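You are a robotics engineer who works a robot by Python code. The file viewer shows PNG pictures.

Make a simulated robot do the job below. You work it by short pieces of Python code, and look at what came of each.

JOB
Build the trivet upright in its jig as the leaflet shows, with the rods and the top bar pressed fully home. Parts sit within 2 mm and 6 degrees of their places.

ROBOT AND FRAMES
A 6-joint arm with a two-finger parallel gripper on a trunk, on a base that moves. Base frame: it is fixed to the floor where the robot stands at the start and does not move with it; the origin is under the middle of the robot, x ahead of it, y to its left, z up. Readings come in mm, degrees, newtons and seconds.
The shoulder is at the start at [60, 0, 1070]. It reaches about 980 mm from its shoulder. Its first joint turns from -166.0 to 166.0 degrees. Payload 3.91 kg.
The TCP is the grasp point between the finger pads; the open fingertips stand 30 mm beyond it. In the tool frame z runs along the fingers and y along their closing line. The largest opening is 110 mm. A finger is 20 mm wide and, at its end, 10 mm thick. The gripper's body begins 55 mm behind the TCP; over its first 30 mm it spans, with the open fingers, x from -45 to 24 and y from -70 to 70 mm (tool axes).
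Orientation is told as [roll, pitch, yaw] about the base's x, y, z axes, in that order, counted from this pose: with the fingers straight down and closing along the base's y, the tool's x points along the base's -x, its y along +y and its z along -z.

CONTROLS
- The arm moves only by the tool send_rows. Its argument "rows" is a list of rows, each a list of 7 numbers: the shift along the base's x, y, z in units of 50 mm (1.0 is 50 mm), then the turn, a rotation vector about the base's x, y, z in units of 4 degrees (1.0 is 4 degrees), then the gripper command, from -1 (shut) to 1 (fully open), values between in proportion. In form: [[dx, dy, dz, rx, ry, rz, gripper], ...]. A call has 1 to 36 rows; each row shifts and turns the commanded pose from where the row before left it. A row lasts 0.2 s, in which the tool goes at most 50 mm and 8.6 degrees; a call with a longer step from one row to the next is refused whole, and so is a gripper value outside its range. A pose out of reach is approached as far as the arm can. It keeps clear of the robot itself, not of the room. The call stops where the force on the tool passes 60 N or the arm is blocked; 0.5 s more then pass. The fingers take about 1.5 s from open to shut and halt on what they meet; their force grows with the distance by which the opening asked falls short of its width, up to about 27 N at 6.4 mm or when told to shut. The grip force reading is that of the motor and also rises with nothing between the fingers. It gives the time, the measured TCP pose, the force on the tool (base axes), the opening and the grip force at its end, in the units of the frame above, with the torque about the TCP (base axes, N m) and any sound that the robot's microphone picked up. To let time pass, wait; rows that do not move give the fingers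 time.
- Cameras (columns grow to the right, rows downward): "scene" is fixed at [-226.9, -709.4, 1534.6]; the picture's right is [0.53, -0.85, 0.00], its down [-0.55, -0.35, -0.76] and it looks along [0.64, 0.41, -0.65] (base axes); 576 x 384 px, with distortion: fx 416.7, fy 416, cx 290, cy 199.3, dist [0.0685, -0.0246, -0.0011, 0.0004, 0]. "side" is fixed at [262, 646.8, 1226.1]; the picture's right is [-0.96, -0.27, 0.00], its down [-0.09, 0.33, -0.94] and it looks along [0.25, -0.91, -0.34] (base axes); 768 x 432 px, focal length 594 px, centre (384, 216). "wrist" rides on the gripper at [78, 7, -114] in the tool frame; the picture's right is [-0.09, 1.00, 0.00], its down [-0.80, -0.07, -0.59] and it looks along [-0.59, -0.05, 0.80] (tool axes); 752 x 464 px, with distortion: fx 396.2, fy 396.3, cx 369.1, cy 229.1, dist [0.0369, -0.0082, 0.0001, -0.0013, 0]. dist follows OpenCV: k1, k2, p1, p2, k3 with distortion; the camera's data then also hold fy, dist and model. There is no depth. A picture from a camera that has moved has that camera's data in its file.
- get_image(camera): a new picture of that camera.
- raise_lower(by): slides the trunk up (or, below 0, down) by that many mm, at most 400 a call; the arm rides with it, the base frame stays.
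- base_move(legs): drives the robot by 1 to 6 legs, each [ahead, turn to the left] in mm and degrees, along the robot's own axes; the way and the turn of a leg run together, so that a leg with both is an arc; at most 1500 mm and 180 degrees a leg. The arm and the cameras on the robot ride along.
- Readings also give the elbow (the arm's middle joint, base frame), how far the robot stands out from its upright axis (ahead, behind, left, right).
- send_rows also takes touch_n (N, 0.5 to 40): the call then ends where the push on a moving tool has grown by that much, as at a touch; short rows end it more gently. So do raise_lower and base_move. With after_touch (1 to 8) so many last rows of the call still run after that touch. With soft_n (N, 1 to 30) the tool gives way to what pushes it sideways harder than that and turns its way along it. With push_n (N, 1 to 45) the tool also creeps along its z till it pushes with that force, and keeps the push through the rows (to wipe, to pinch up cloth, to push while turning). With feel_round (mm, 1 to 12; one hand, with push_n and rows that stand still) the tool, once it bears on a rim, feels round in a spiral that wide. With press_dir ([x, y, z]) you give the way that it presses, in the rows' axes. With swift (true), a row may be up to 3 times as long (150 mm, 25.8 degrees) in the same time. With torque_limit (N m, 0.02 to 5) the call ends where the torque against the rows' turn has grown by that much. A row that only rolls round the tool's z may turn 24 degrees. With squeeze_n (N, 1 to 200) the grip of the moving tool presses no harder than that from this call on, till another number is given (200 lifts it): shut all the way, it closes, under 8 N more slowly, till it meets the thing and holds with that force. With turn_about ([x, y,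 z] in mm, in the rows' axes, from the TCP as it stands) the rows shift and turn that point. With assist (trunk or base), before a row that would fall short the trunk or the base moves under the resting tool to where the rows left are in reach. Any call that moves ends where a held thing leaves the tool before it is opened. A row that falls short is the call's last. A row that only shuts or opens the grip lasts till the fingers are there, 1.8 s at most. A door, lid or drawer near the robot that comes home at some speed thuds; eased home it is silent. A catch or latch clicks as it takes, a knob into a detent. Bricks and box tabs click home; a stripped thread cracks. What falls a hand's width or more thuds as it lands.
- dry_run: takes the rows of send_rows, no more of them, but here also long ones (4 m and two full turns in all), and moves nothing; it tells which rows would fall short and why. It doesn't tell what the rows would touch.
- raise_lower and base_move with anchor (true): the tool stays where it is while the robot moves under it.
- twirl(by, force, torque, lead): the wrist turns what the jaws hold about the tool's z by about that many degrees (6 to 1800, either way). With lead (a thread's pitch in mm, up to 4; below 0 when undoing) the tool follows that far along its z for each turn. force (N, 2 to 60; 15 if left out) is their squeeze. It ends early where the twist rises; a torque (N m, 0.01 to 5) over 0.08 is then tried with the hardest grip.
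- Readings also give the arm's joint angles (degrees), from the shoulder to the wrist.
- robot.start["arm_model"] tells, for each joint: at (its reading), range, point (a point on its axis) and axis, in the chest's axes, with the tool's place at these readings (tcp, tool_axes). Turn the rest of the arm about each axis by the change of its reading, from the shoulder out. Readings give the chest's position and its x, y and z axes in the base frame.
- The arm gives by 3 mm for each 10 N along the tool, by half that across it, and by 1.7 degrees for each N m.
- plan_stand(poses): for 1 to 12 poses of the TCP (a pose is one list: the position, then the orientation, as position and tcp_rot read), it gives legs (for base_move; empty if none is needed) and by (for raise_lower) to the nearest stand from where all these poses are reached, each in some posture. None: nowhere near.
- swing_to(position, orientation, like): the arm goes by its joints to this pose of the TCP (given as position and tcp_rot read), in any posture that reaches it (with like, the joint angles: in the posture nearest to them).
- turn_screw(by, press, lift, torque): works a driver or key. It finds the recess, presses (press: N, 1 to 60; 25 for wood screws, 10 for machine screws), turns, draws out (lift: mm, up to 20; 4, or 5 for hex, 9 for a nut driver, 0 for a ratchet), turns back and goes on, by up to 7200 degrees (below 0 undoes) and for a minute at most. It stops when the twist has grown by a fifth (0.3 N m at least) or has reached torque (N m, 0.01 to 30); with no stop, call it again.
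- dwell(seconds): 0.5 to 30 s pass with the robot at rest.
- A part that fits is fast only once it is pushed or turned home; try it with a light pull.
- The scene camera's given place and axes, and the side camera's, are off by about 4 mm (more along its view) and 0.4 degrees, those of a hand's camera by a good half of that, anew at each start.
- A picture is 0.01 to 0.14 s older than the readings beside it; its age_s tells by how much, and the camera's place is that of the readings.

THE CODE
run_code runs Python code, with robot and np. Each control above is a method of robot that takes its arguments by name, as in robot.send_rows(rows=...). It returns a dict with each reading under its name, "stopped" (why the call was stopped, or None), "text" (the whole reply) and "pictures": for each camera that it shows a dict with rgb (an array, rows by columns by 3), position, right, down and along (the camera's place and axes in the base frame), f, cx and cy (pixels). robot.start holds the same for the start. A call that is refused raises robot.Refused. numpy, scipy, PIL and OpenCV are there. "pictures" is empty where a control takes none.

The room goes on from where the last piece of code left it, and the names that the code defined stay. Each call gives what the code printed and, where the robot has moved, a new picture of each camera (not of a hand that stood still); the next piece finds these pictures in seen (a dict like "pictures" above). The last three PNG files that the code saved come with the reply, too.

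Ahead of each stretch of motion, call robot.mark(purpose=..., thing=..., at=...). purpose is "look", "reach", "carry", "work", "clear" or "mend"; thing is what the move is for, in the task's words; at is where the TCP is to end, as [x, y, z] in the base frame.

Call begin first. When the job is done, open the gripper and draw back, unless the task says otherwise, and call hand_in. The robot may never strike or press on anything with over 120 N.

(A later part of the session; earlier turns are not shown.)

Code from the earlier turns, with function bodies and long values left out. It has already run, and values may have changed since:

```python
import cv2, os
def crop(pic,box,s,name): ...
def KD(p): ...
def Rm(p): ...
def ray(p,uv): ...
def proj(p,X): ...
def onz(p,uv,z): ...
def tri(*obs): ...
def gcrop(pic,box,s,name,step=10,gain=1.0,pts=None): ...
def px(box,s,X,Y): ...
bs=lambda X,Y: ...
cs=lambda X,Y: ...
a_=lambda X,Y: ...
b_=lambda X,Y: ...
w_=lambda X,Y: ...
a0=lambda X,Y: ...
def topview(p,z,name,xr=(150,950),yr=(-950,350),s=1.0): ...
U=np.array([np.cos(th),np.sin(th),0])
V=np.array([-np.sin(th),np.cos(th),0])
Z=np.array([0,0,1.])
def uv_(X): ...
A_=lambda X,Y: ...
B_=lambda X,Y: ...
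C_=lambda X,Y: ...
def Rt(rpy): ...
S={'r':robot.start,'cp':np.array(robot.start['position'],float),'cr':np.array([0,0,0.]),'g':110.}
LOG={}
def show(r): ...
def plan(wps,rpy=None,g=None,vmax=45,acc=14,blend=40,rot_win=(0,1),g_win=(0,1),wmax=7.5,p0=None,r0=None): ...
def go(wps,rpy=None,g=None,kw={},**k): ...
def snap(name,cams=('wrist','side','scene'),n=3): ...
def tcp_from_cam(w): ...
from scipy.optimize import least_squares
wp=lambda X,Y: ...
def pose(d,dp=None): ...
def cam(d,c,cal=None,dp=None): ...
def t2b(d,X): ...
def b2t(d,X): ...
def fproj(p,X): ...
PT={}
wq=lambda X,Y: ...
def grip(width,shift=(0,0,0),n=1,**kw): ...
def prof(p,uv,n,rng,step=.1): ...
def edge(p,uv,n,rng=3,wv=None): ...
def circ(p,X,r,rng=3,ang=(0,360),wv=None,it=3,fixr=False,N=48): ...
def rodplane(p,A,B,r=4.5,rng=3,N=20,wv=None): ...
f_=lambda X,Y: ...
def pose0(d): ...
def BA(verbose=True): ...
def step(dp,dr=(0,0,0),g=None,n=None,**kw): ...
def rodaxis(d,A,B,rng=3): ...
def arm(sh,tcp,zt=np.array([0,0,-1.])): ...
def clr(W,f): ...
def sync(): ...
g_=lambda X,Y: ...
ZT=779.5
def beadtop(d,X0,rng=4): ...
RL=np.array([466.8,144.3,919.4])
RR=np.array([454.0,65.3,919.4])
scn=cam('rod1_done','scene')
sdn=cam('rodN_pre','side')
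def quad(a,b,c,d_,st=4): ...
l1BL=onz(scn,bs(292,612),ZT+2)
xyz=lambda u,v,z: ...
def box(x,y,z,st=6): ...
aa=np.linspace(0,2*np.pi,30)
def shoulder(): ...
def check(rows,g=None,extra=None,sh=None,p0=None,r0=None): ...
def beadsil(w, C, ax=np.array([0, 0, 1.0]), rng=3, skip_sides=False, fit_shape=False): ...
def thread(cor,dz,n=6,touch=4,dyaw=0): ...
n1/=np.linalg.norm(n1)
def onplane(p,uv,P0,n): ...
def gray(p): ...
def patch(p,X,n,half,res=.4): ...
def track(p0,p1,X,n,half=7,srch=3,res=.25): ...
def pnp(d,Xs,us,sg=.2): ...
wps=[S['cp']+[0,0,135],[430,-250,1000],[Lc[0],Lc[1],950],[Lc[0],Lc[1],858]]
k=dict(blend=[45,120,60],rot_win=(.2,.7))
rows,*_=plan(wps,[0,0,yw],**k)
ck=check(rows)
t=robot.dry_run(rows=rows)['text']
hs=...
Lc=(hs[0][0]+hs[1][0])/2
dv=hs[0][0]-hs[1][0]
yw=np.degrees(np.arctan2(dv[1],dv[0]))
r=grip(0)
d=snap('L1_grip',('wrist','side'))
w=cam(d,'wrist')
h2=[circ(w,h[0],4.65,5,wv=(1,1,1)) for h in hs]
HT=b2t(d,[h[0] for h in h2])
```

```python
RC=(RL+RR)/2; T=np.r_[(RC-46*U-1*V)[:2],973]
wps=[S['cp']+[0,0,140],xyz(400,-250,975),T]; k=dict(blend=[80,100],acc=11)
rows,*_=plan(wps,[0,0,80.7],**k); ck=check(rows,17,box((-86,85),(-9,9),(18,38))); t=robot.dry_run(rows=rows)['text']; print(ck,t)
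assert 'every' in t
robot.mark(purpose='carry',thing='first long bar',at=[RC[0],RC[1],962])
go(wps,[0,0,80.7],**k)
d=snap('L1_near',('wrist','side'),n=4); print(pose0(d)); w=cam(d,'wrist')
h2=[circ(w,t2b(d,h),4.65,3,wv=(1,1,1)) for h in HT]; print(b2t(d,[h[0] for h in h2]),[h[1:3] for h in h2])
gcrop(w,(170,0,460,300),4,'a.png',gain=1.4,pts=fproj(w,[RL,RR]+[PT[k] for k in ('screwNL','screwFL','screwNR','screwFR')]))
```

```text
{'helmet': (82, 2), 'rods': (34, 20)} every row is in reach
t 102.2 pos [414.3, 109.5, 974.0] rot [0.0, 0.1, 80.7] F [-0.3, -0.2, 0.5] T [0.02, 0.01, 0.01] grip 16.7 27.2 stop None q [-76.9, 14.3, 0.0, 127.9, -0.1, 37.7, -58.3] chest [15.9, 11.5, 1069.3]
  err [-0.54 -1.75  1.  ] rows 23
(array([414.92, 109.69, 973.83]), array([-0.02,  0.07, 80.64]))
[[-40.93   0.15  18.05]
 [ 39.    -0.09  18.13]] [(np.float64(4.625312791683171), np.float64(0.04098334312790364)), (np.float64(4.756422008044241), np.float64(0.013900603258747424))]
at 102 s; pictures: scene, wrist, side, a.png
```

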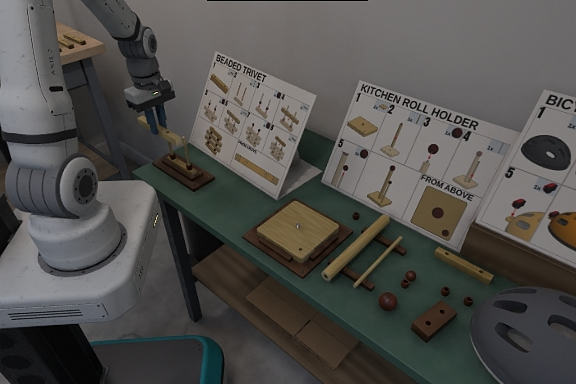

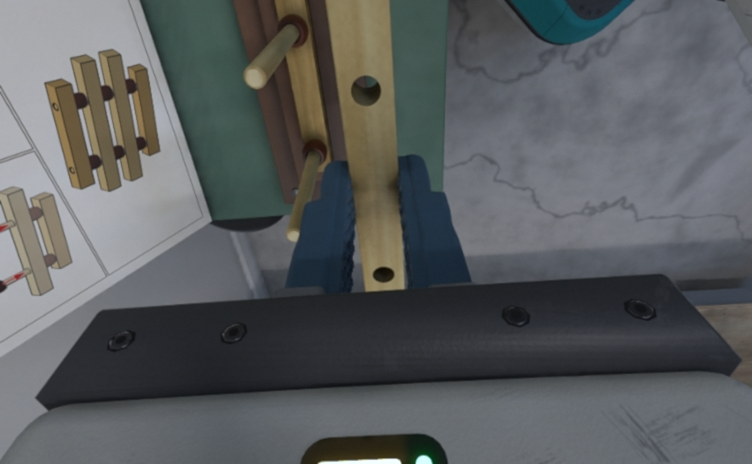

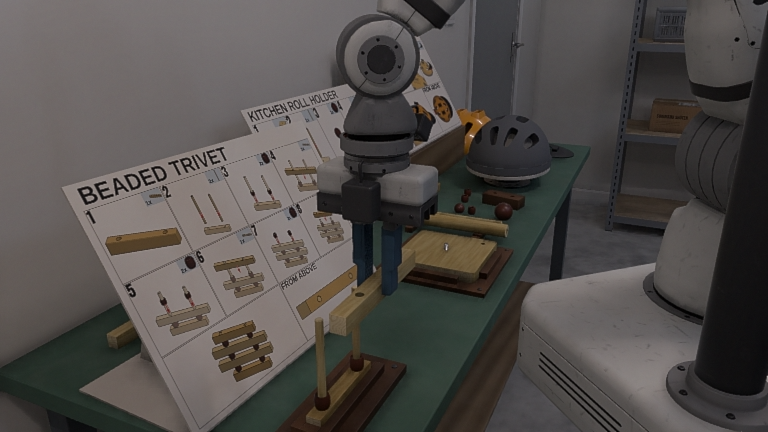

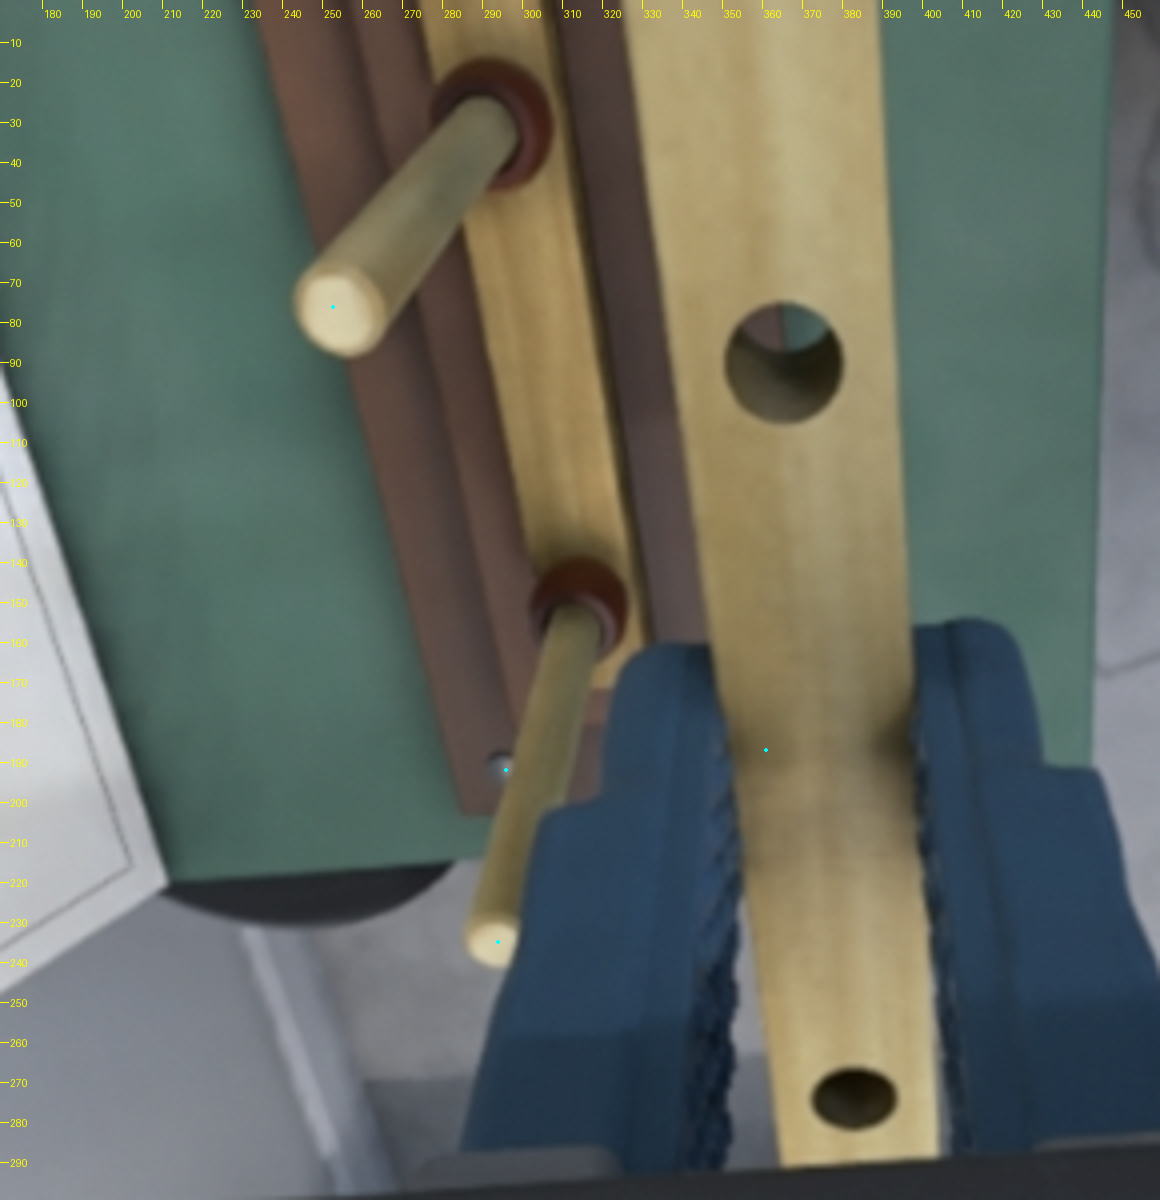

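```python
d=LOG['L1_near']; w=cam(d,'wrist'); s=cam(d,'side')
def rodtop(w,X0,rng=3,ang=None,sides=(1,-1),L=(4,30),wv=(-1,0,.6)):
    # outline fit: far rim of the top + both flanks, for a vertical rod; z fixed
    X=np.array(X0,float); r=4.55
    for k in range(3):
        f=X-w['position']; b=np.arctan2(f[1],f[0]); a=b+np.radians(np.linspace(*(ang or (-80,80)),17)); e=np.c_[np.cos(a),np.sin(a),0*a]; dz=np.full(len(a),1.0)
        for sg in sides:
            e=np.r_[e,[[-sg*np.sin(b),sg*np.cos(b),0]]*8]; dz=np.r_[dz,np.linspace(*L,8)]
        m=lambda x:fproj(w,np.array([x[0],x[1],X[2]])+x[2]*e-np.outer(dz,Z))
        u=m([X[0],X[1],r]); tang=np.where((dz>1.01)[:,None],Z,np.cross(Z,e)); tn=fproj(w,X+r*e-np.outer(dz,Z)+.1*tang)-u
        nn=np.c_[tn[:,1],-tn[:,0]]; nn/=np.linalg.norm(nn,axis=1)[:,None]; nn*=np.sign(((m([X[0],X[1],r+.2])-u)*nn).sum(1))[:,None]
        E=np.array([edge(w,p,n,rng if k==0 else 1.5,wv)[0] for p,n in zip(u,nn)])
        so=least_squares(lambda x:np.r_[((m(x)-E)*nn).sum(1),(x[2]-4.55)*3],[X[0],X[1],r],loss='cauchy',f_scale=.3); X[:2]=so.x[:2]; r=so.x[2]
    print(' rodtop',X,round(r,2),np.median(np.abs(so.fun)).round(2)); return X,E
XR,E1=rodtop(w,onz(w,px((170,0),4,337,313),919.4),wv=None,rng=2); XL,E2=rodtop(w,onz(w,px((170,0),4,495,945),919.4),ang=(-80,20),wv=None,rng=2,L=(25,45))
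print(onz(w,px((170,0),4,337,313),919.4),onz(w,px((170,0),4,495,945),919.4))
dv=XL-XR; print(np.linalg.norm(dv),np.degrees(np.arctan2(dv[1],dv[0])))
s0=cam('L1_grip','side')
for X in (XL,XR): print(rodplane(s0,X-[0,0,60],X-[0,0,6])[:4])
HT=np.array([[-40.98,.15,18.2],[38.97,-.1,18.25]]); Hw=t2b(d,HT); dh=Hw[0]-Hw[1]; print(Hw,np.degrees(np.arctan2(dh[1],dh[0])))
gcrop(w,(230,40,330,260),5,'a.png',gain=1.4,pts=np.r_[E1,E2]); gcrop(s,(310,240,430,350),8,'b.png',gain=2,pts=fproj(s,Hw))
```

```text
rodtop [453.61  65.85 919.4 ] 4.52 0.06
 rodtop [466.99 144.49 919.4 ] 4.55 0.18
[453.92  65.96 919.4 ] [467.33 144.67 919.4 ]
79.77303101464503 80.33938215365316
(array([ 0.92,  0.38, -0.  ]), array([-0.08,  0.24]), np.float64(9.04279723023652), np.float64(0.07580520481998404))
(array([ 0.95,  0.32, -0.  ]), array([0.1 , 0.21]), np.float64(9.277959390632281), np.float64(0.08083297582834006))
[[421.44 150.13 955.58]
 [408.69  71.2  955.62]] 80.81807974672721
at 102 s; pictures: a.png, b.png
```

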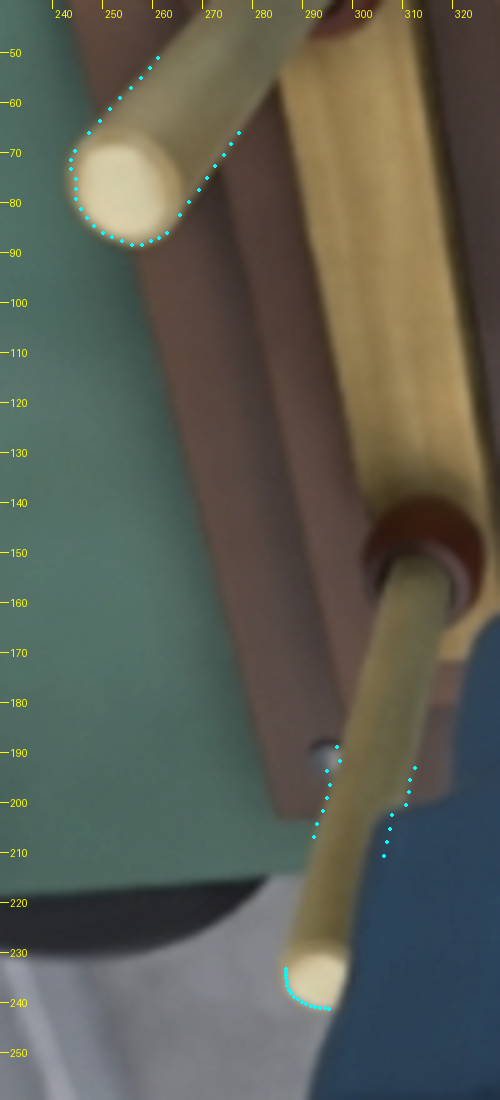

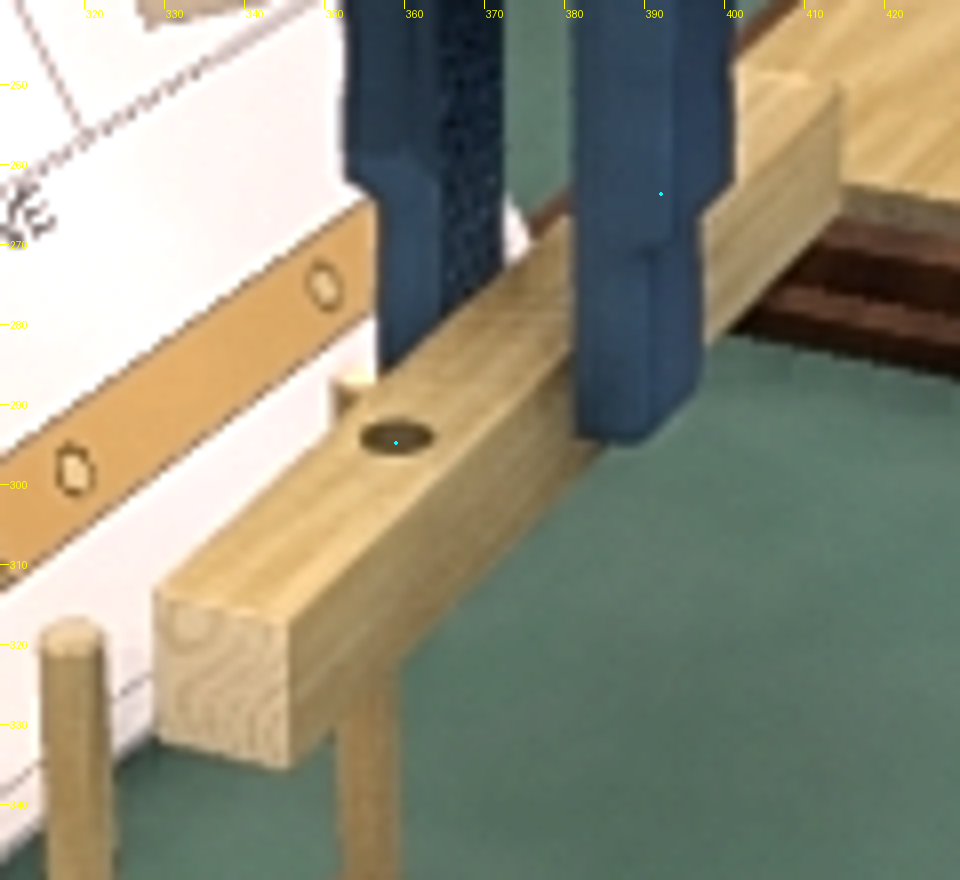

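```python
d0=LOG['L1_near']; d0['dp']=np.array([0,0,.5,0,0,0.]); w0=cam(d0,'wrist')
XR,E1=rodtop(w0,XR,wv=None,rng=1.5); XL,E2=rodtop(w0,XL,ang=(-20,80),wv=None,rng=1.5,sides=(1,),L=(4,14))
dv=XL-XR; yr=np.degrees(np.arctan2(dv[1],dv[0])); print(np.linalg.norm(dv),yr)
yaw=yr-.18; T=(XL+XR)/2-Rt([0,0,yaw])@HT.mean(0)+[0,0,24.5]; print(T,S['cp'])
def leafpts(w,poly,N=40):
    mask=np.zeros((464,752),np.uint8); cv2.fillPoly(mask,[np.array(poly)],255)
    F=cv2.goodFeaturesToTrack(gray(w),N,.03,12,mask=mask)[:,0]; return [onplane(w,f,l1BL,n1) for f in F]
REF=(w0,leafpts(w0,[[15,40],[150,40],[205,215],[15,310]]))
def locate(d,ref=None):
    wr_,Xs0=ref or REF; d['dp']=np.zeros(6); w1=cam(d,'wrist'); Xs=[];us=[]
    for X in Xs0:
        q=fproj(w1,X)
        if not(12<q[0]<275 and 12<q[1]<285): continue
        u,sc_=track(wr_,w1,X,n1,half=8,srch=4,res=.33)
        if sc_>.88: Xs.append(X); us.append(u)
    pnp(d,np.array(Xs),np.array(us))
def baroff(d):
    Hw=t2b(d,HT+[0,0,20]); dh=Hw[0]-Hw[1]; off=(XL+XR)/2-Hw.mean(0); dy=yr-np.degrees(np.arctan2(dh[1],dh[0]))
    print('off',off,'uv',uv_(off)[:2],'dyaw',dy,'arm err',pose(d)[0]-S['cp']); return off,dy
go([T+[0,0,10],T],[0,0,yaw],acc=6,blend=9)
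d=snap('L1_over',('wrist','side'),n=4); print(pose0(d)); locate(d); off,dy=baroff(d); w=cam(d,'wrist'); s=cam(d,'side')
ring=np.c_[np.cos(aa),np.sin(aa),0*aa]
gcrop(w,(335,55,400,120),10,'a.png',gain=1.4,pts=fproj(w,XR+4.5*ring-[0,0,1])); gcrop(s,(280,250,400,360),8,'b.png',gain=2,pts=fproj(s,np.r_[t2b(d,HT),[XL,XR]]))
```

```text
rodtop [453.78  65.95 919.4 ] 4.53 0.06
 rodtop [468.36 147.43 919.4 ] 1.9 0.17
82.77873189039683 79.85082094620468
[460.91 105.7  962.12] [414.84 111.25 973.  ]
t 103.8 pos [460.2, 102.6, 962.4] rot [0.3, 0.1, 79.6] F [0.0, -1.1, 0.4] T [0.01, 0.0, -0.01] grip 16.7 26.9 stop None q [-73.7, 20.1, 0.0, 121.3, 0.0, 38.8, -60.6] chest [15.9, 11.4, 1069.3]
  err [-0.71 -3.1   0.27] rows 6
(array([461.21, 103.35, 962.5 ]), array([ 0.23,  0.08, 79.63]))
 pnp [ 0.06 -0.26  0.27 -0.05 -0.08 -0.  ] sd [0.19 0.24 0.21 0.06 0.08 0.05] res 0.031729071687493615 36
off [-0.25  2.66 -5.15] uv [-0.68  2.58] dyaw 0.04580076728636584 arm err [ 0.36 -2.6   0.65]
at 104 s; pictures: scene, wrist, side, a.png, b.png
```

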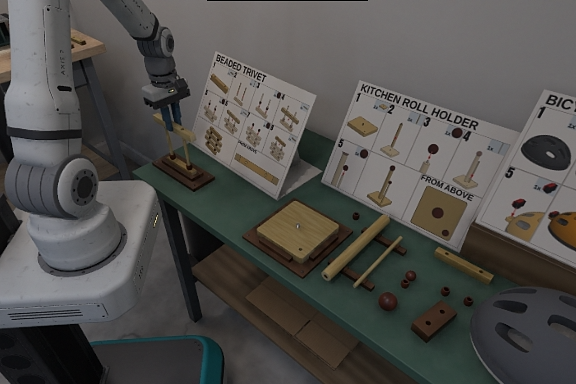

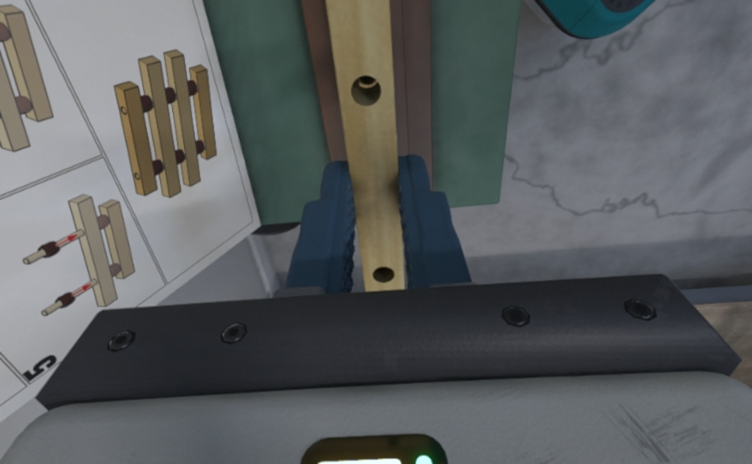

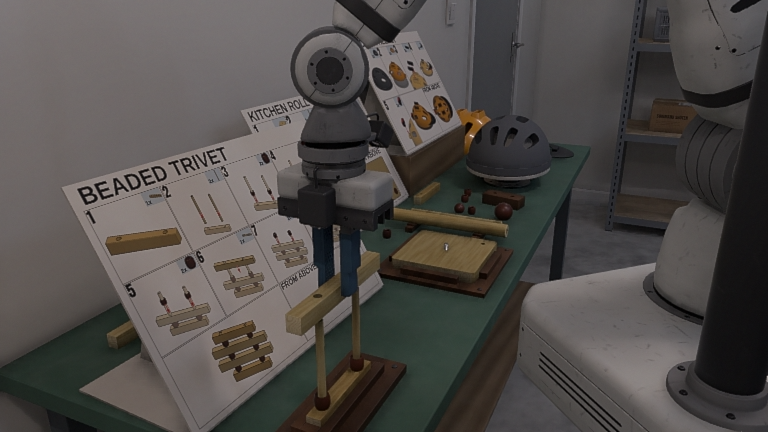

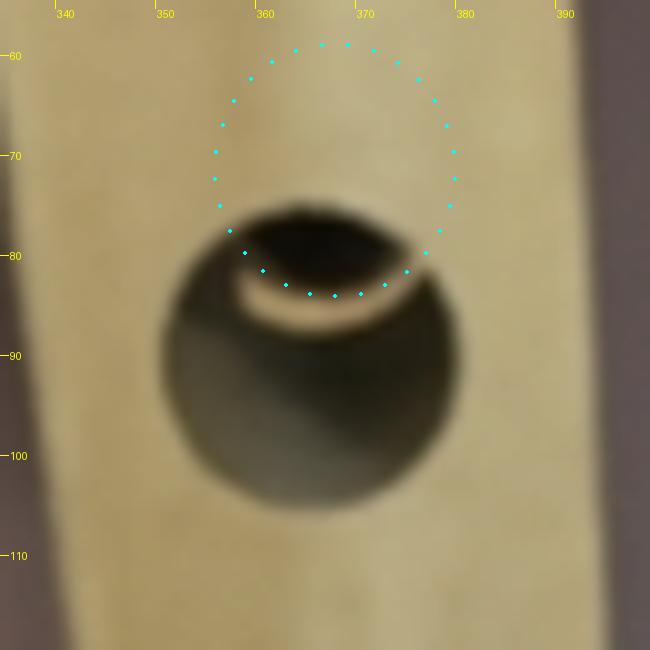

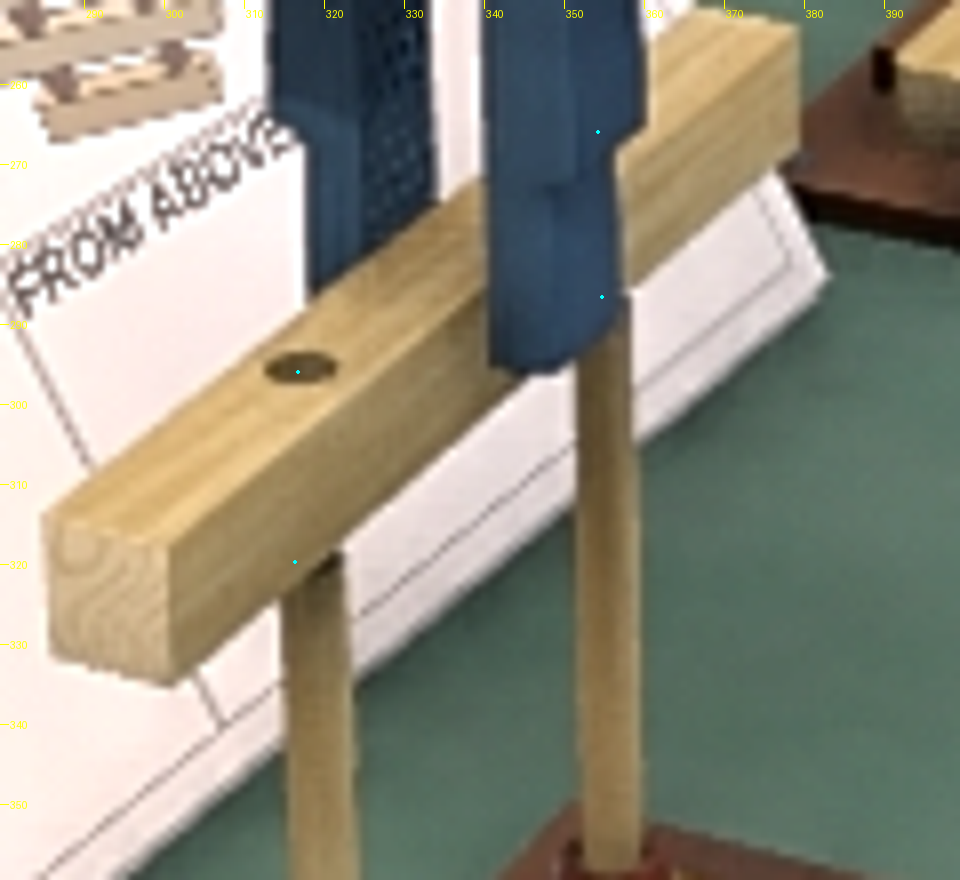

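```python
XL,E2=rodtop(w0,[467.17,144.83,919.4],ang=(-80,20),wv=None,rng=1.5,L=(25,45))
print(rodplane(w0,XL-[0,0,45],XL-[0,0,4],rng=1.5)[:4])
sN=cam('L1_grip','side')
for X in (XL,XR): print(rodplane(sN,X-[0,0,70],X-[0,0,6])[:4])
dv=XL-XR; yr=np.degrees(np.arctan2(dv[1],dv[0])); print(np.linalg.norm(dv),yr)
off,dy=baroff(LOG['L1_over'])
assert abs(np.linalg.norm(dv)-80)<.5
def nudge(dp,dyaw=0,still=2,**kw):
    r=robot.send_rows(rows=[[*(np.array(dp)/50),0,0,dyaw/4,-1]]+[[0,0,0,0,0,0,-1]]*still,**kw); S['r']=r; S['cp']=S['cp']+dp; S['cr']=S['cr']+[0,0,dyaw]; show(r); return r
nudge([-.5,0,-2],dy)
d=snap('L1_over2',('wrist','side'),n=4); print(pose0(d)); locate(d); off,dy=baroff(d); w=cam(d,'wrist'); s=cam(d,'side')
gcrop(w,(335,55,400,120),10,'a.png',gain=1.4,pts=fproj(w,XR+4.5*ring-[0,0,1]))
print('left hole from side',circ(s,t2b(d,HT[0]),4.7,2,wv=(1,1,1))[:3],t2b(d,HT[0]))
```

```text
rodtop [467.2  144.83 919.4 ] 4.56 0.18
(array([-0.85,  0.53,  0.  ]), array([-0.57, -0.44]), np.float64(8.08238000454896), np.float64(0.05340529139575395))
(array([ 0.92,  0.38, -0.  ]), array([-0.48, -0.08]), np.float64(8.942229822817705), np.float64(0.07506265696936029))
(array([ 0.95,  0.32, -0.  ]), array([-0.01, -0.17]), np.float64(9.265139940740768), np.float64(0.0989753392203597))
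80.01389396987365 80.33994631571147
off [-0.83  1.36 -5.15] uv [-1.04  1.2 ] dyaw 0.5349261367931604 arm err [ 0.36 -2.6   0.65]
t 104.7 pos [459.7, 102.9, 960.3] rot [0.1, 0.1, 80.1] F [-0.3, 0.6, -0.1] T [-0.06, -0.01, 0.02] grip 16.7 27.0 stop None q [-73.9, 20.2, 0.0, 121.5, 0.0, 38.5, -60.9] chest [15.9, 11.5, 1069.3]
(array([460.21, 103.63, 960.44]), array([ 0.13,  0.09, 80.18]))
 pnp [ 0.23  0.15  0.24 -0.01  0.01 -0.04] sd [0.17 0.23 0.19 0.06 0.07 0.05] res 0.029860945586718014 36
off [ 0.01  0.66 -3.05] uv [-0.1   0.65] dyaw 0.019323382134288636 arm err [ 0.02 -1.91  0.55]
left hole from side (array([467.22, 143.3 , 942.41]), np.float64(4.539367186116403), np.float64(0.08799054620506741)) [467.26 144.16 942.41]
at 105 s; pictures: scene, wrist, side, a.png
```

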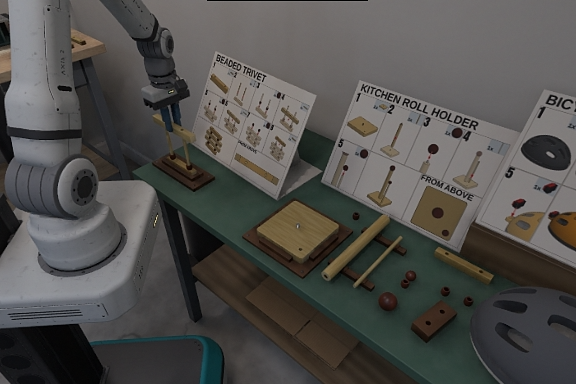

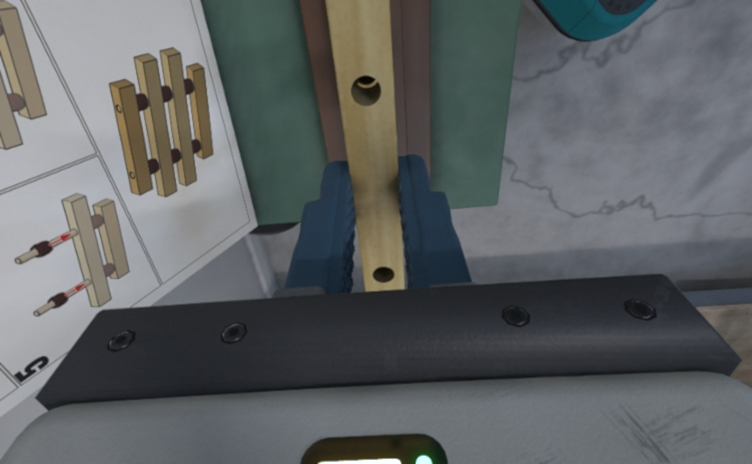

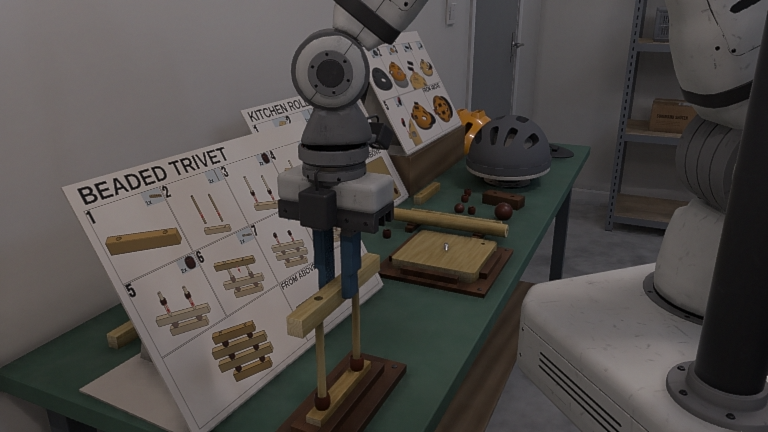

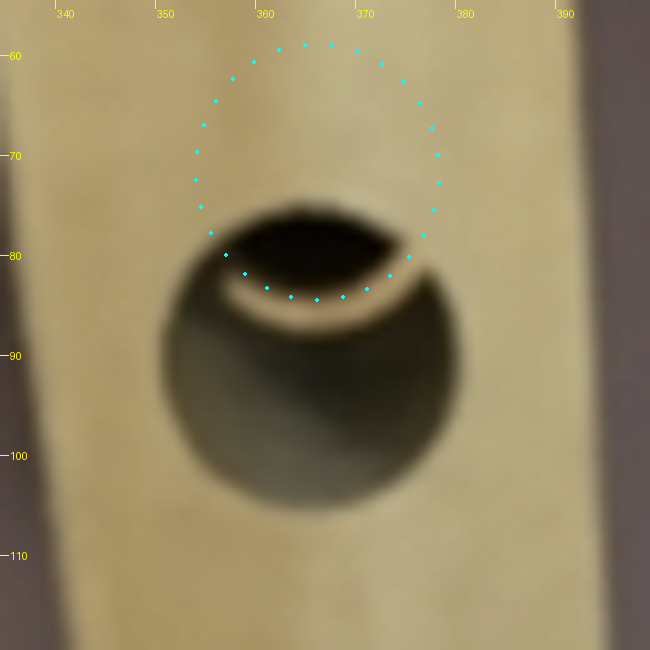

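```python
rows=[[.1/50,0,-2/50,0,0,0,-1],[0,0,-2/50,0,0,0,-1],[0,0,-2/50,0,0,0,-1],[0,-.3/50,-3/50,0,0,0,-1],[0,-.3/50,-3/50,0,0,0,-1]]
r=robot.send_rows(rows=rows,touch_n=5); S['r']=r; show(r); S['cp']=S['cp']+[.1,-.6,-12]
d=snap('L1_on',('wrist','side'),n=3); print(pose0(d)); locate(d); off,dy=baroff(d); w=cam(d,'wrist'); s=cam(d,'side')
gcrop(w,(335,55,400,120),8,'a.png',gain=1.8,pts=fproj(w,XR+4.5*ring-[0,0,1]))
```

```text
t 106.1 pos [459.8, 103.3, 949.1] rot [0.1, 0.1, 80.1] F [-0.1, 1.1, -1.2] T [0.0, 0.01, -0.04] grip 16.7 26.6 stop None q [-73.8, 21.4, 0.0, 121.9, 0.0, 36.9, -61.0] chest [15.9, 11.5, 1069.3]
(array([459.23, 103.77, 949.75]), array([ 0.13,  0.08, 80.1 ]))
 pnp [ 0.71 -0.35  0.16 -0.05  0.    0.03] sd [0.16 0.22 0.19 0.06 0.07 0.05] res 0.023549069307861714 34
off [0.5  1.04 7.72] uv [0.32 1.11] dyaw 0.03140111090159792 arm err [-0.58 -1.67  1.79]
at 106 s; pictures: scene, wrist, side, a.png
```

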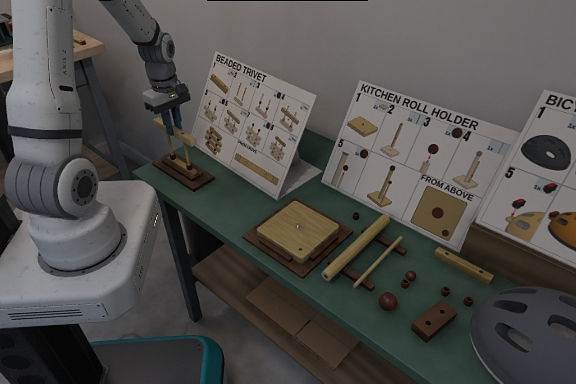

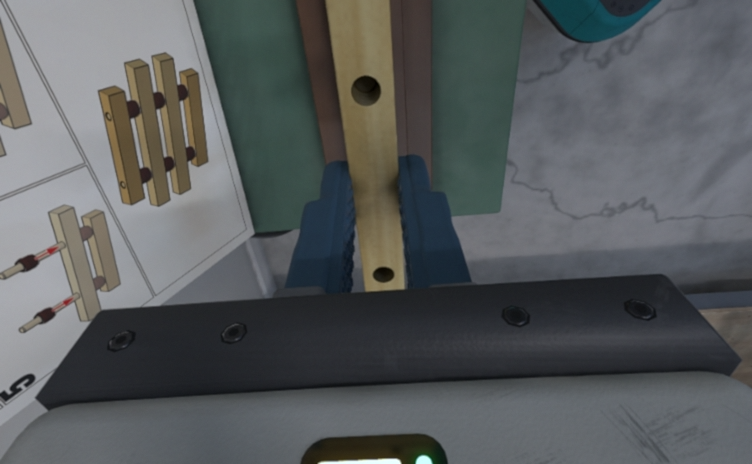

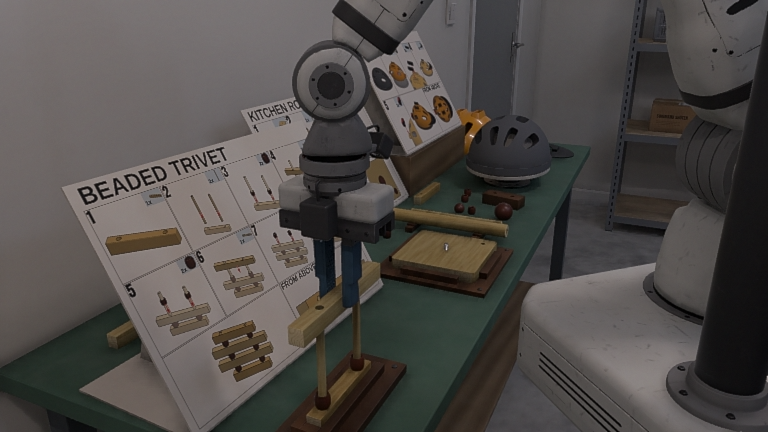

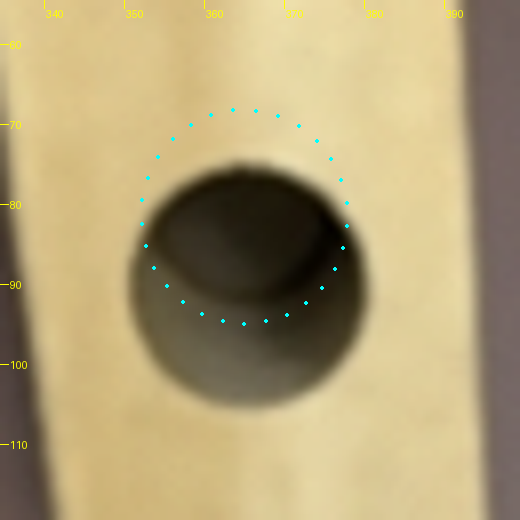

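```python
robot.mark(purpose='carry',thing='first long bar',at=[460.3,104.5,867])
r=go([[460.3,104.6,867]],acc=5,vmax=5,kw=dict(touch_n=8))
d=snap('L1_down',('wrist','side'),n=2); print(pose0(d))
gcrop(d['side'],(280,270,410,432),6,'b.png',gain=2)
for n in ('bead3','bead4','bead5','bead6'):
    for yw in (-64,-40,-9.3,35,80.7):
        for pt in (0,):
            T=np.r_[PT[n][:2],813]; print(n,yw,check([[0,0,-1,0,0,0,0]]*2,34,p0=T+[0,0,100],r0=[0,pt,yw]))
```

```text
t 110.0 pos [460.8, 103.4, 867.8] rot [0.1, 0.1, 80.1] F [0.3, -0.6, 0.3] T [-0.03, 0.01, -0.01] grip 16.7 27.3 stop None q [-73.8, 31.5, 0.0, 123.2, -0.1, 25.5, -61.0] chest [16.0, 11.5, 1069.3]
  err [ 0.5 -1.2  0.8] rows 18
(array([461.72, 104.56, 867.51]), array([ 0.1 ,  0.08, 80.08]))
bead3 -64 {'leaf2': (21, 1)}
bead3 -40 {'leaf2': (29, 1)}
bead3 -9.3 {'leaf2': (49, 1)}
bead3 35 {'leaf2': (23, 1)}
bead3 80.7 {'leaf2': (28, 1)}
bead4 -64 {'helmet': (81, 1)}
bead4 -40 {'helmet': (75, 1)}
bead4 -9.3 {'helmet': (87, 1)}
bead4 35 {'block': (96, 1), 'helmet': (97, 1)}
bead4 80.7 {'helmet': (71, 1)}
bead5 -64 {'leaf3': (58, 1), 'block': (50, 1), 'helmet': (12, 1), 'leaf2': (87, 1)}
bead5 -40 {'leaf3': (69, 1), 'block': (60, 1), 'helmet': (20, 1), 'leaf2': (92, 1)}
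bead5 -9.3 {'helmet': (20, 1), 'block': (88, 1), 'leaf3': (96, 1)}
bead5 35 {'leaf3': (60, 1), 'block': (52, 1), 'helmet': (30, 1), 'leaf2': (97, 1)}
bead5 80.7 {'leaf3': (71, 1), 'block': (63, 1), 'helmet': (18, 1), 'leaf2': (96, 1)}
bead6 -64 {'leaf3': (51, 1), 'block': (42, 1), 'helmet': (0, 1)}
bead6 -40 {'leaf3': (59, 1), 'block': (51, 1), 'helmet': (1, 1), 'leaf2': (93, 1)}
bead6 -9.3 {'helmet': (1, 1), 'block': (80, 1), 'leaf3': (89, 1)}
bead6 35 {'leaf3': (53, 1), 'block': (44, 1), 'helmet': (1, 1)}
bead6 80.7 {'leaf3': (64, 1), 'block': (55, 1), 'helmet': (2, 1), 'leaf2': (94, 1)}
at 110 s; pictures: scene, wrist, side, b.png
```

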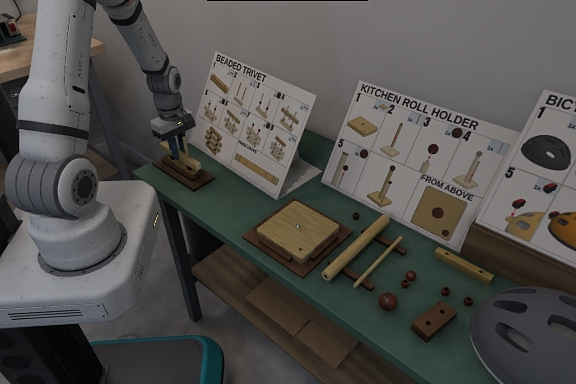

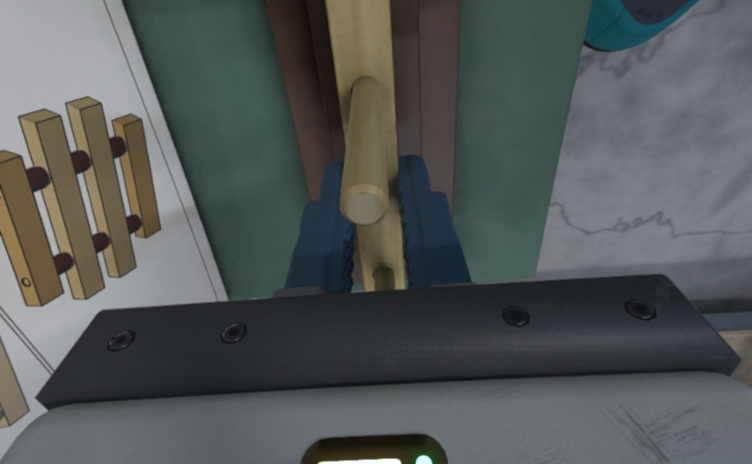

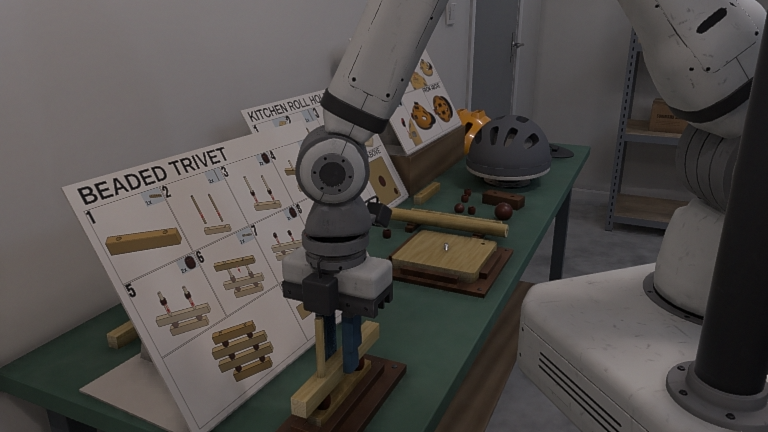

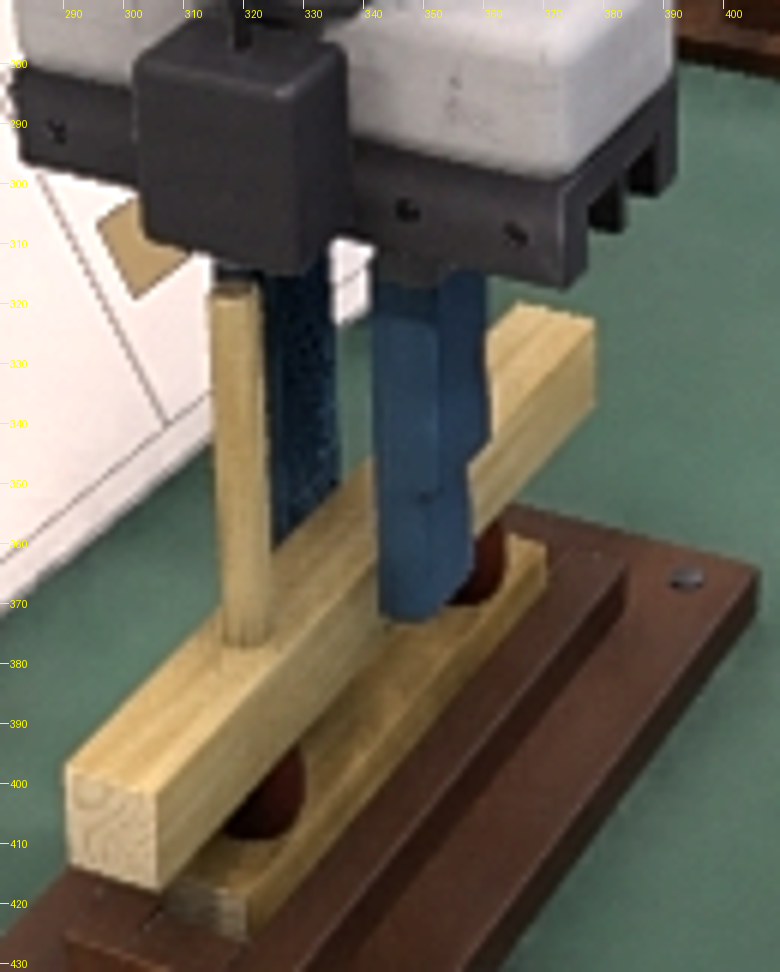

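```python
print('thick rod',uv_(tri((scn,cs(215,635)),(sdn,a_(955,705)))[0]),uv_(tri((scn,cs(572,294)),(sdn,a_(138,585)))[0]),'support',uv_(onz(sdn,a_(268,717),ZT)),'bead3',uv_(PT['bead3']))
robot.mark(purpose='clear',thing='first long bar',at=list(S['cp']+[0,0,120]))
r=grip(32)
B=PT['bead3']; wps=[S['cp']+[0,0,135],[B[0]-15,B[1],970],[B[0],B[1],850]]; k=dict(blend=[45,80],rot_win=(.2,.8))
rows,*_=plan(wps,[0,0,-9.3],**k); ck=check(rows); t=robot.dry_run(rows=rows)['text']; print(ck,t)
assert 'every' in t
robot.mark(purpose='reach',thing='third bead',at=[B[0],B[1],813])
go(wps,[0,0,-9.3],**k)
d=snap('b3_pre'); print(pose0(d)); w=cam(d,'wrist')
C,E=beadsil(w,np.r_[B[:2],ZT+8],rng=4)
gcrop(w,(310,90,440,220),5,'a.png',gain=2,pts=E[::2])
gcrop(d['side'],(280,270,410,432),6,'b.png',gain=2)
```

```text
thick rod [ 387.19 -401.69  805.49] [ 636.11 -401.75  803.45] support [ 582.36 -374.64  779.5 ] bead3 [ 610.73 -331.03  787.78]
t 110.8 pos [460.9, 103.6, 867.6] rot [0.1, 0.1, 80.1] F [-0.3, 0.3, -0.9] T [0.01, -0.02, 0.02] grip 32.2 0.1 stop None q [-73.8, 31.5, 0.0, 123.1, -0.1, 25.5, -61.0] chest [15.9, 11.5, 1069.3]
{'leaf1': (56, 12), 'rods': (6, 0), 'leaf2': (61, 22)} every row is in reach
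t 115.8 pos [546.6, -422.4, 850.3] rot [0.0, 0.0, -9.4] F [0.4, 0.0, 0.9] T [0.03, -0.06, 0.01] grip 32.2 0.1 stop None q [-16.9, 51.7, 0.0, 82.9, -0.1, 45.4, -28.4] chest [16.0, 11.2, 1069.3]
  err [-2.6   2.98  0.3 ] rows 23
(array([ 547.07, -422.61,  850.75]), array([-0.08, -0.03, -9.42]))
 sil [ 548.86 -425.27    7.41    8.88] 0.11150209573803196
at 116 s; pictures: scene, wrist, side, a.png, b.png
```

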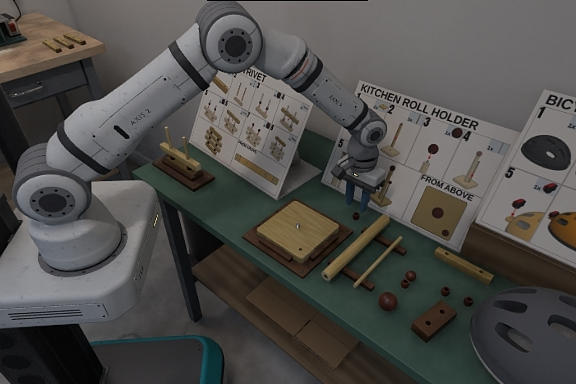

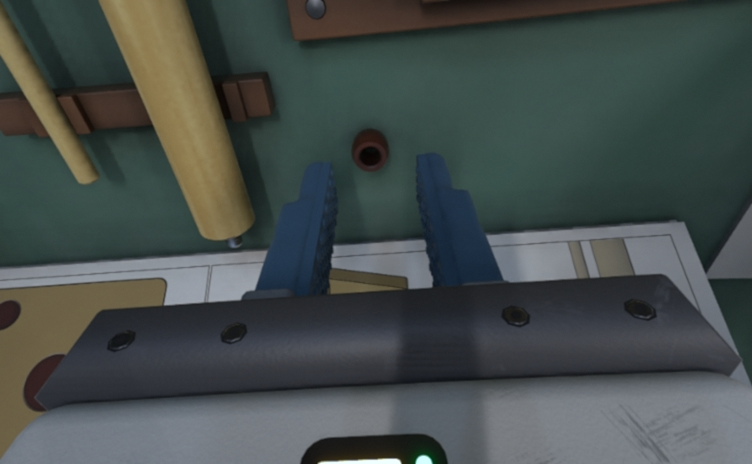

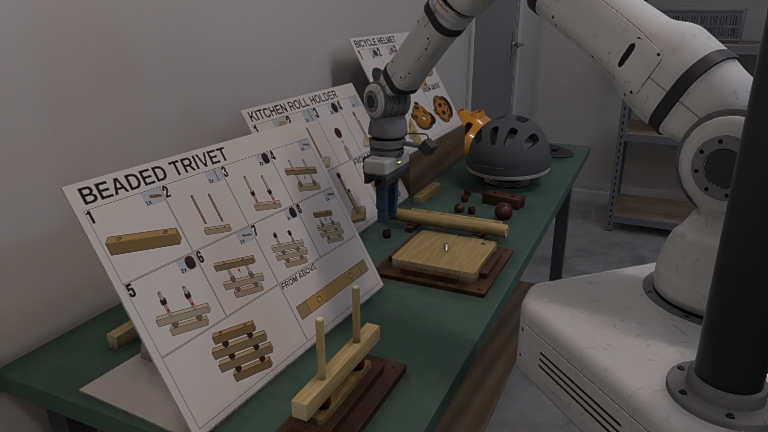

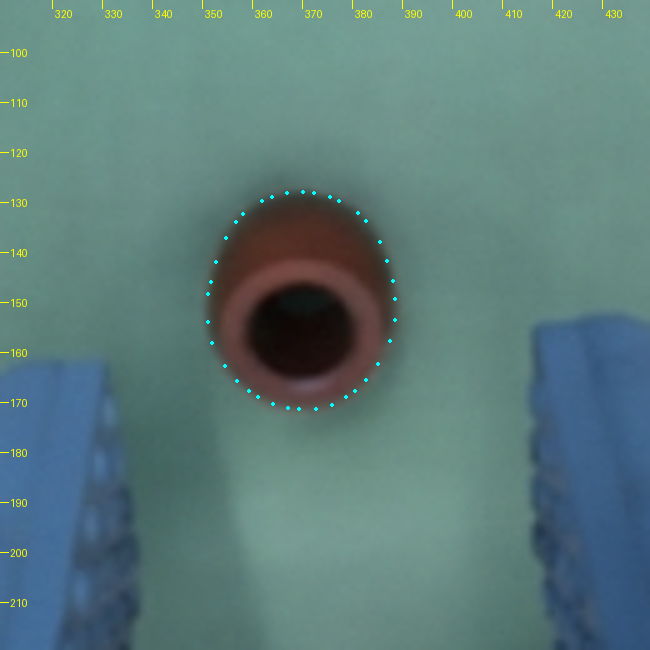

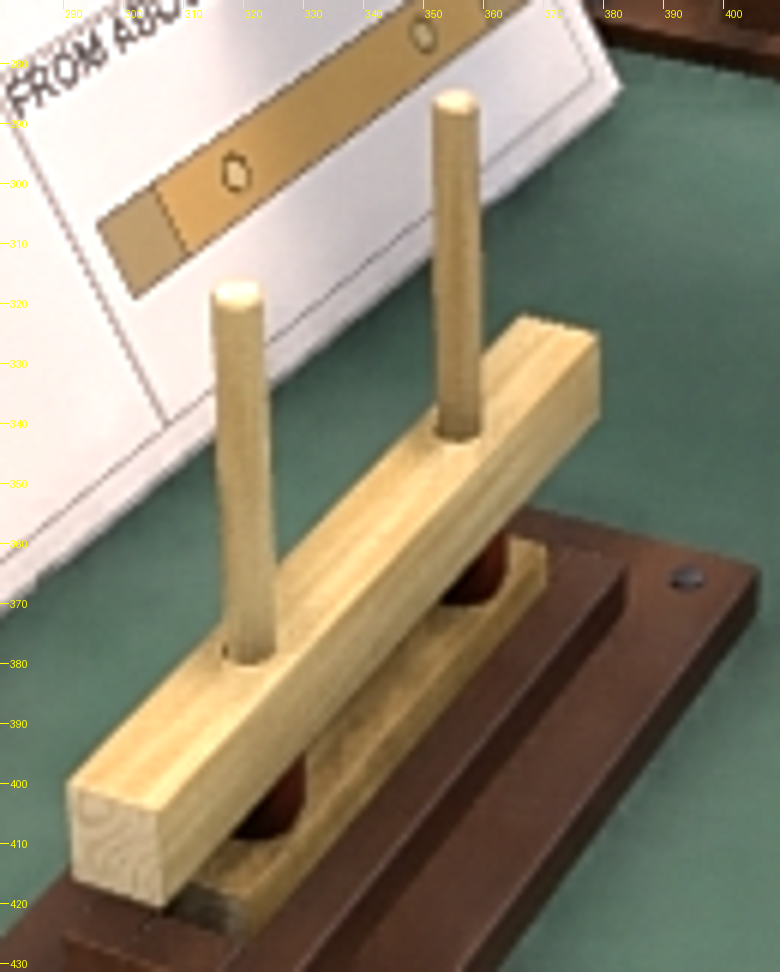

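```python
BR=[7.38,8.78]
def pickbead(name,C,z=813,off=np.zeros(3)):
    err=(pose0(LOG[name+'_pre'])[0]-S['cp'])*[1,1,0]
    go([np.r_[C[:2],z]+off-.35*err],acc=7)
    r=grip(0)
    d=snap(name+'_grip',('wrist',)); print(pose0(d)); w=cam(d,'wrist')
    c=b2t(d,C); c[1]=0
    C2,E=beadsil(w,t2b(d,c)*[1,1,0]+[0,0,ZT+8],skip_sides=True,rng=4); bt=b2t(d,C2); print('bead in tool',bt)
    gcrop(w,(320,130,430,240),5,'a.png',gain=2.2,pts=E)
    assert 14<r['grip_width']<19
    return bt
def beadoff(name,X0,**k):
    d=snap(name,('wrist','side'),n=4); print(pose0(d)); w=cam(d,'wrist'); return d,w
BT=pickbead('b3',C)
RL=np.array([466.6,143.8,919.4]); RR=np.array([453.5,64.9,919.4])
T=RR+[0,0,30]-Rt([0,0,-9.3])@BT
wps=[S['cp']+[-12,0,150],T+[0,0,35],T]; k=dict(blend=[70,30],acc=11)
rows,*_=plan(wps,**k); ck=check(rows,17); print(ck); assert min(v[0] for v in ck.values())>15
robot.mark(purpose='carry',thing='third bead',at=[T[0],T[1],882])
go(wps,**k)
d,w=beadoff('b3_over',RR)
XR,E1=rodtop(w,RR,rng=4); XL,E2=rodtop(w,RL,rng=4); print(np.linalg.norm(XL-XR))
print('off',XR-t2b(d,BT),'err',pose(d)[0]-S['cp'])
gcrop(w,(330,90,600,230),5,'b.png',gain=1.6,pts=np.r_[E1,E2,[fproj(w,t2b(d,BT))]])
```

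```text
t 117.2 pos [546.9, -426.0, 815.1] rot [0.0, 0.0, -9.4] F [-0.5, 0.0, -0.6] T [-0.02, 0.03, 0.01] grip 32.2 0.0 stop None q [-16.7, 55.4, 0.0, 81.7, -0.1, 42.8, -28.6] chest [16.0, 11.2, 1069.3]
  err [-2.71  0.24  2.1 ] rows 5
t 117.9 pos [547.0, -426.1, 814.9] rot [0.0, 0.0, -9.4] F [0.3, -0.4, 0.2] T [0.0, -0.03, 0.03] grip 16.9 27.6 stop None q [-16.7, 55.5, 0.0, 81.7, -0.1, 42.8, -28.6] chest [16.0, 11.2, 1069.3]
(array([ 547.85, -426.1 ,  814.88]), array([-0.06, -0.02, -9.42]))
 sil [ 548.53 -426.21    7.32    8.8 ] 0.10761300108169525
bead in tool [-0.68  0.03 27.38]
{'leaf2': (49, 0), 'leaf1': (52, 7), 'rods': (30, 18)}
t 122.2 pos [450.9, 64.8, 978.9] rot [0.0, 0.2, -9.4] F [1.0, 0.6, 0.2] T [0.01, 0.04, 0.02] grip 16.9 26.8 stop None q [-69.0, 16.1, 0.0, 124.0, 0.2, 40.0, 23.6] chest [15.8, 11.4, 1069.3]
  err [-1.92 -0.18  2.12] rows 19
(array([451.8 ,  64.83, 979.06]), array([-0.01,  0.17, -9.41]))
 rodtop [453.54  64.88 919.4 ] 4.55 0.07
 rodtop [467.06 143.44 919.4 ] 4.55 0.09
79.70892112122725
off [  1.15   0.12 -32.27] err [-1.03 -0.14  2.27]
at 122 s; pictures: scene, wrist, side, a.png, b.png
```

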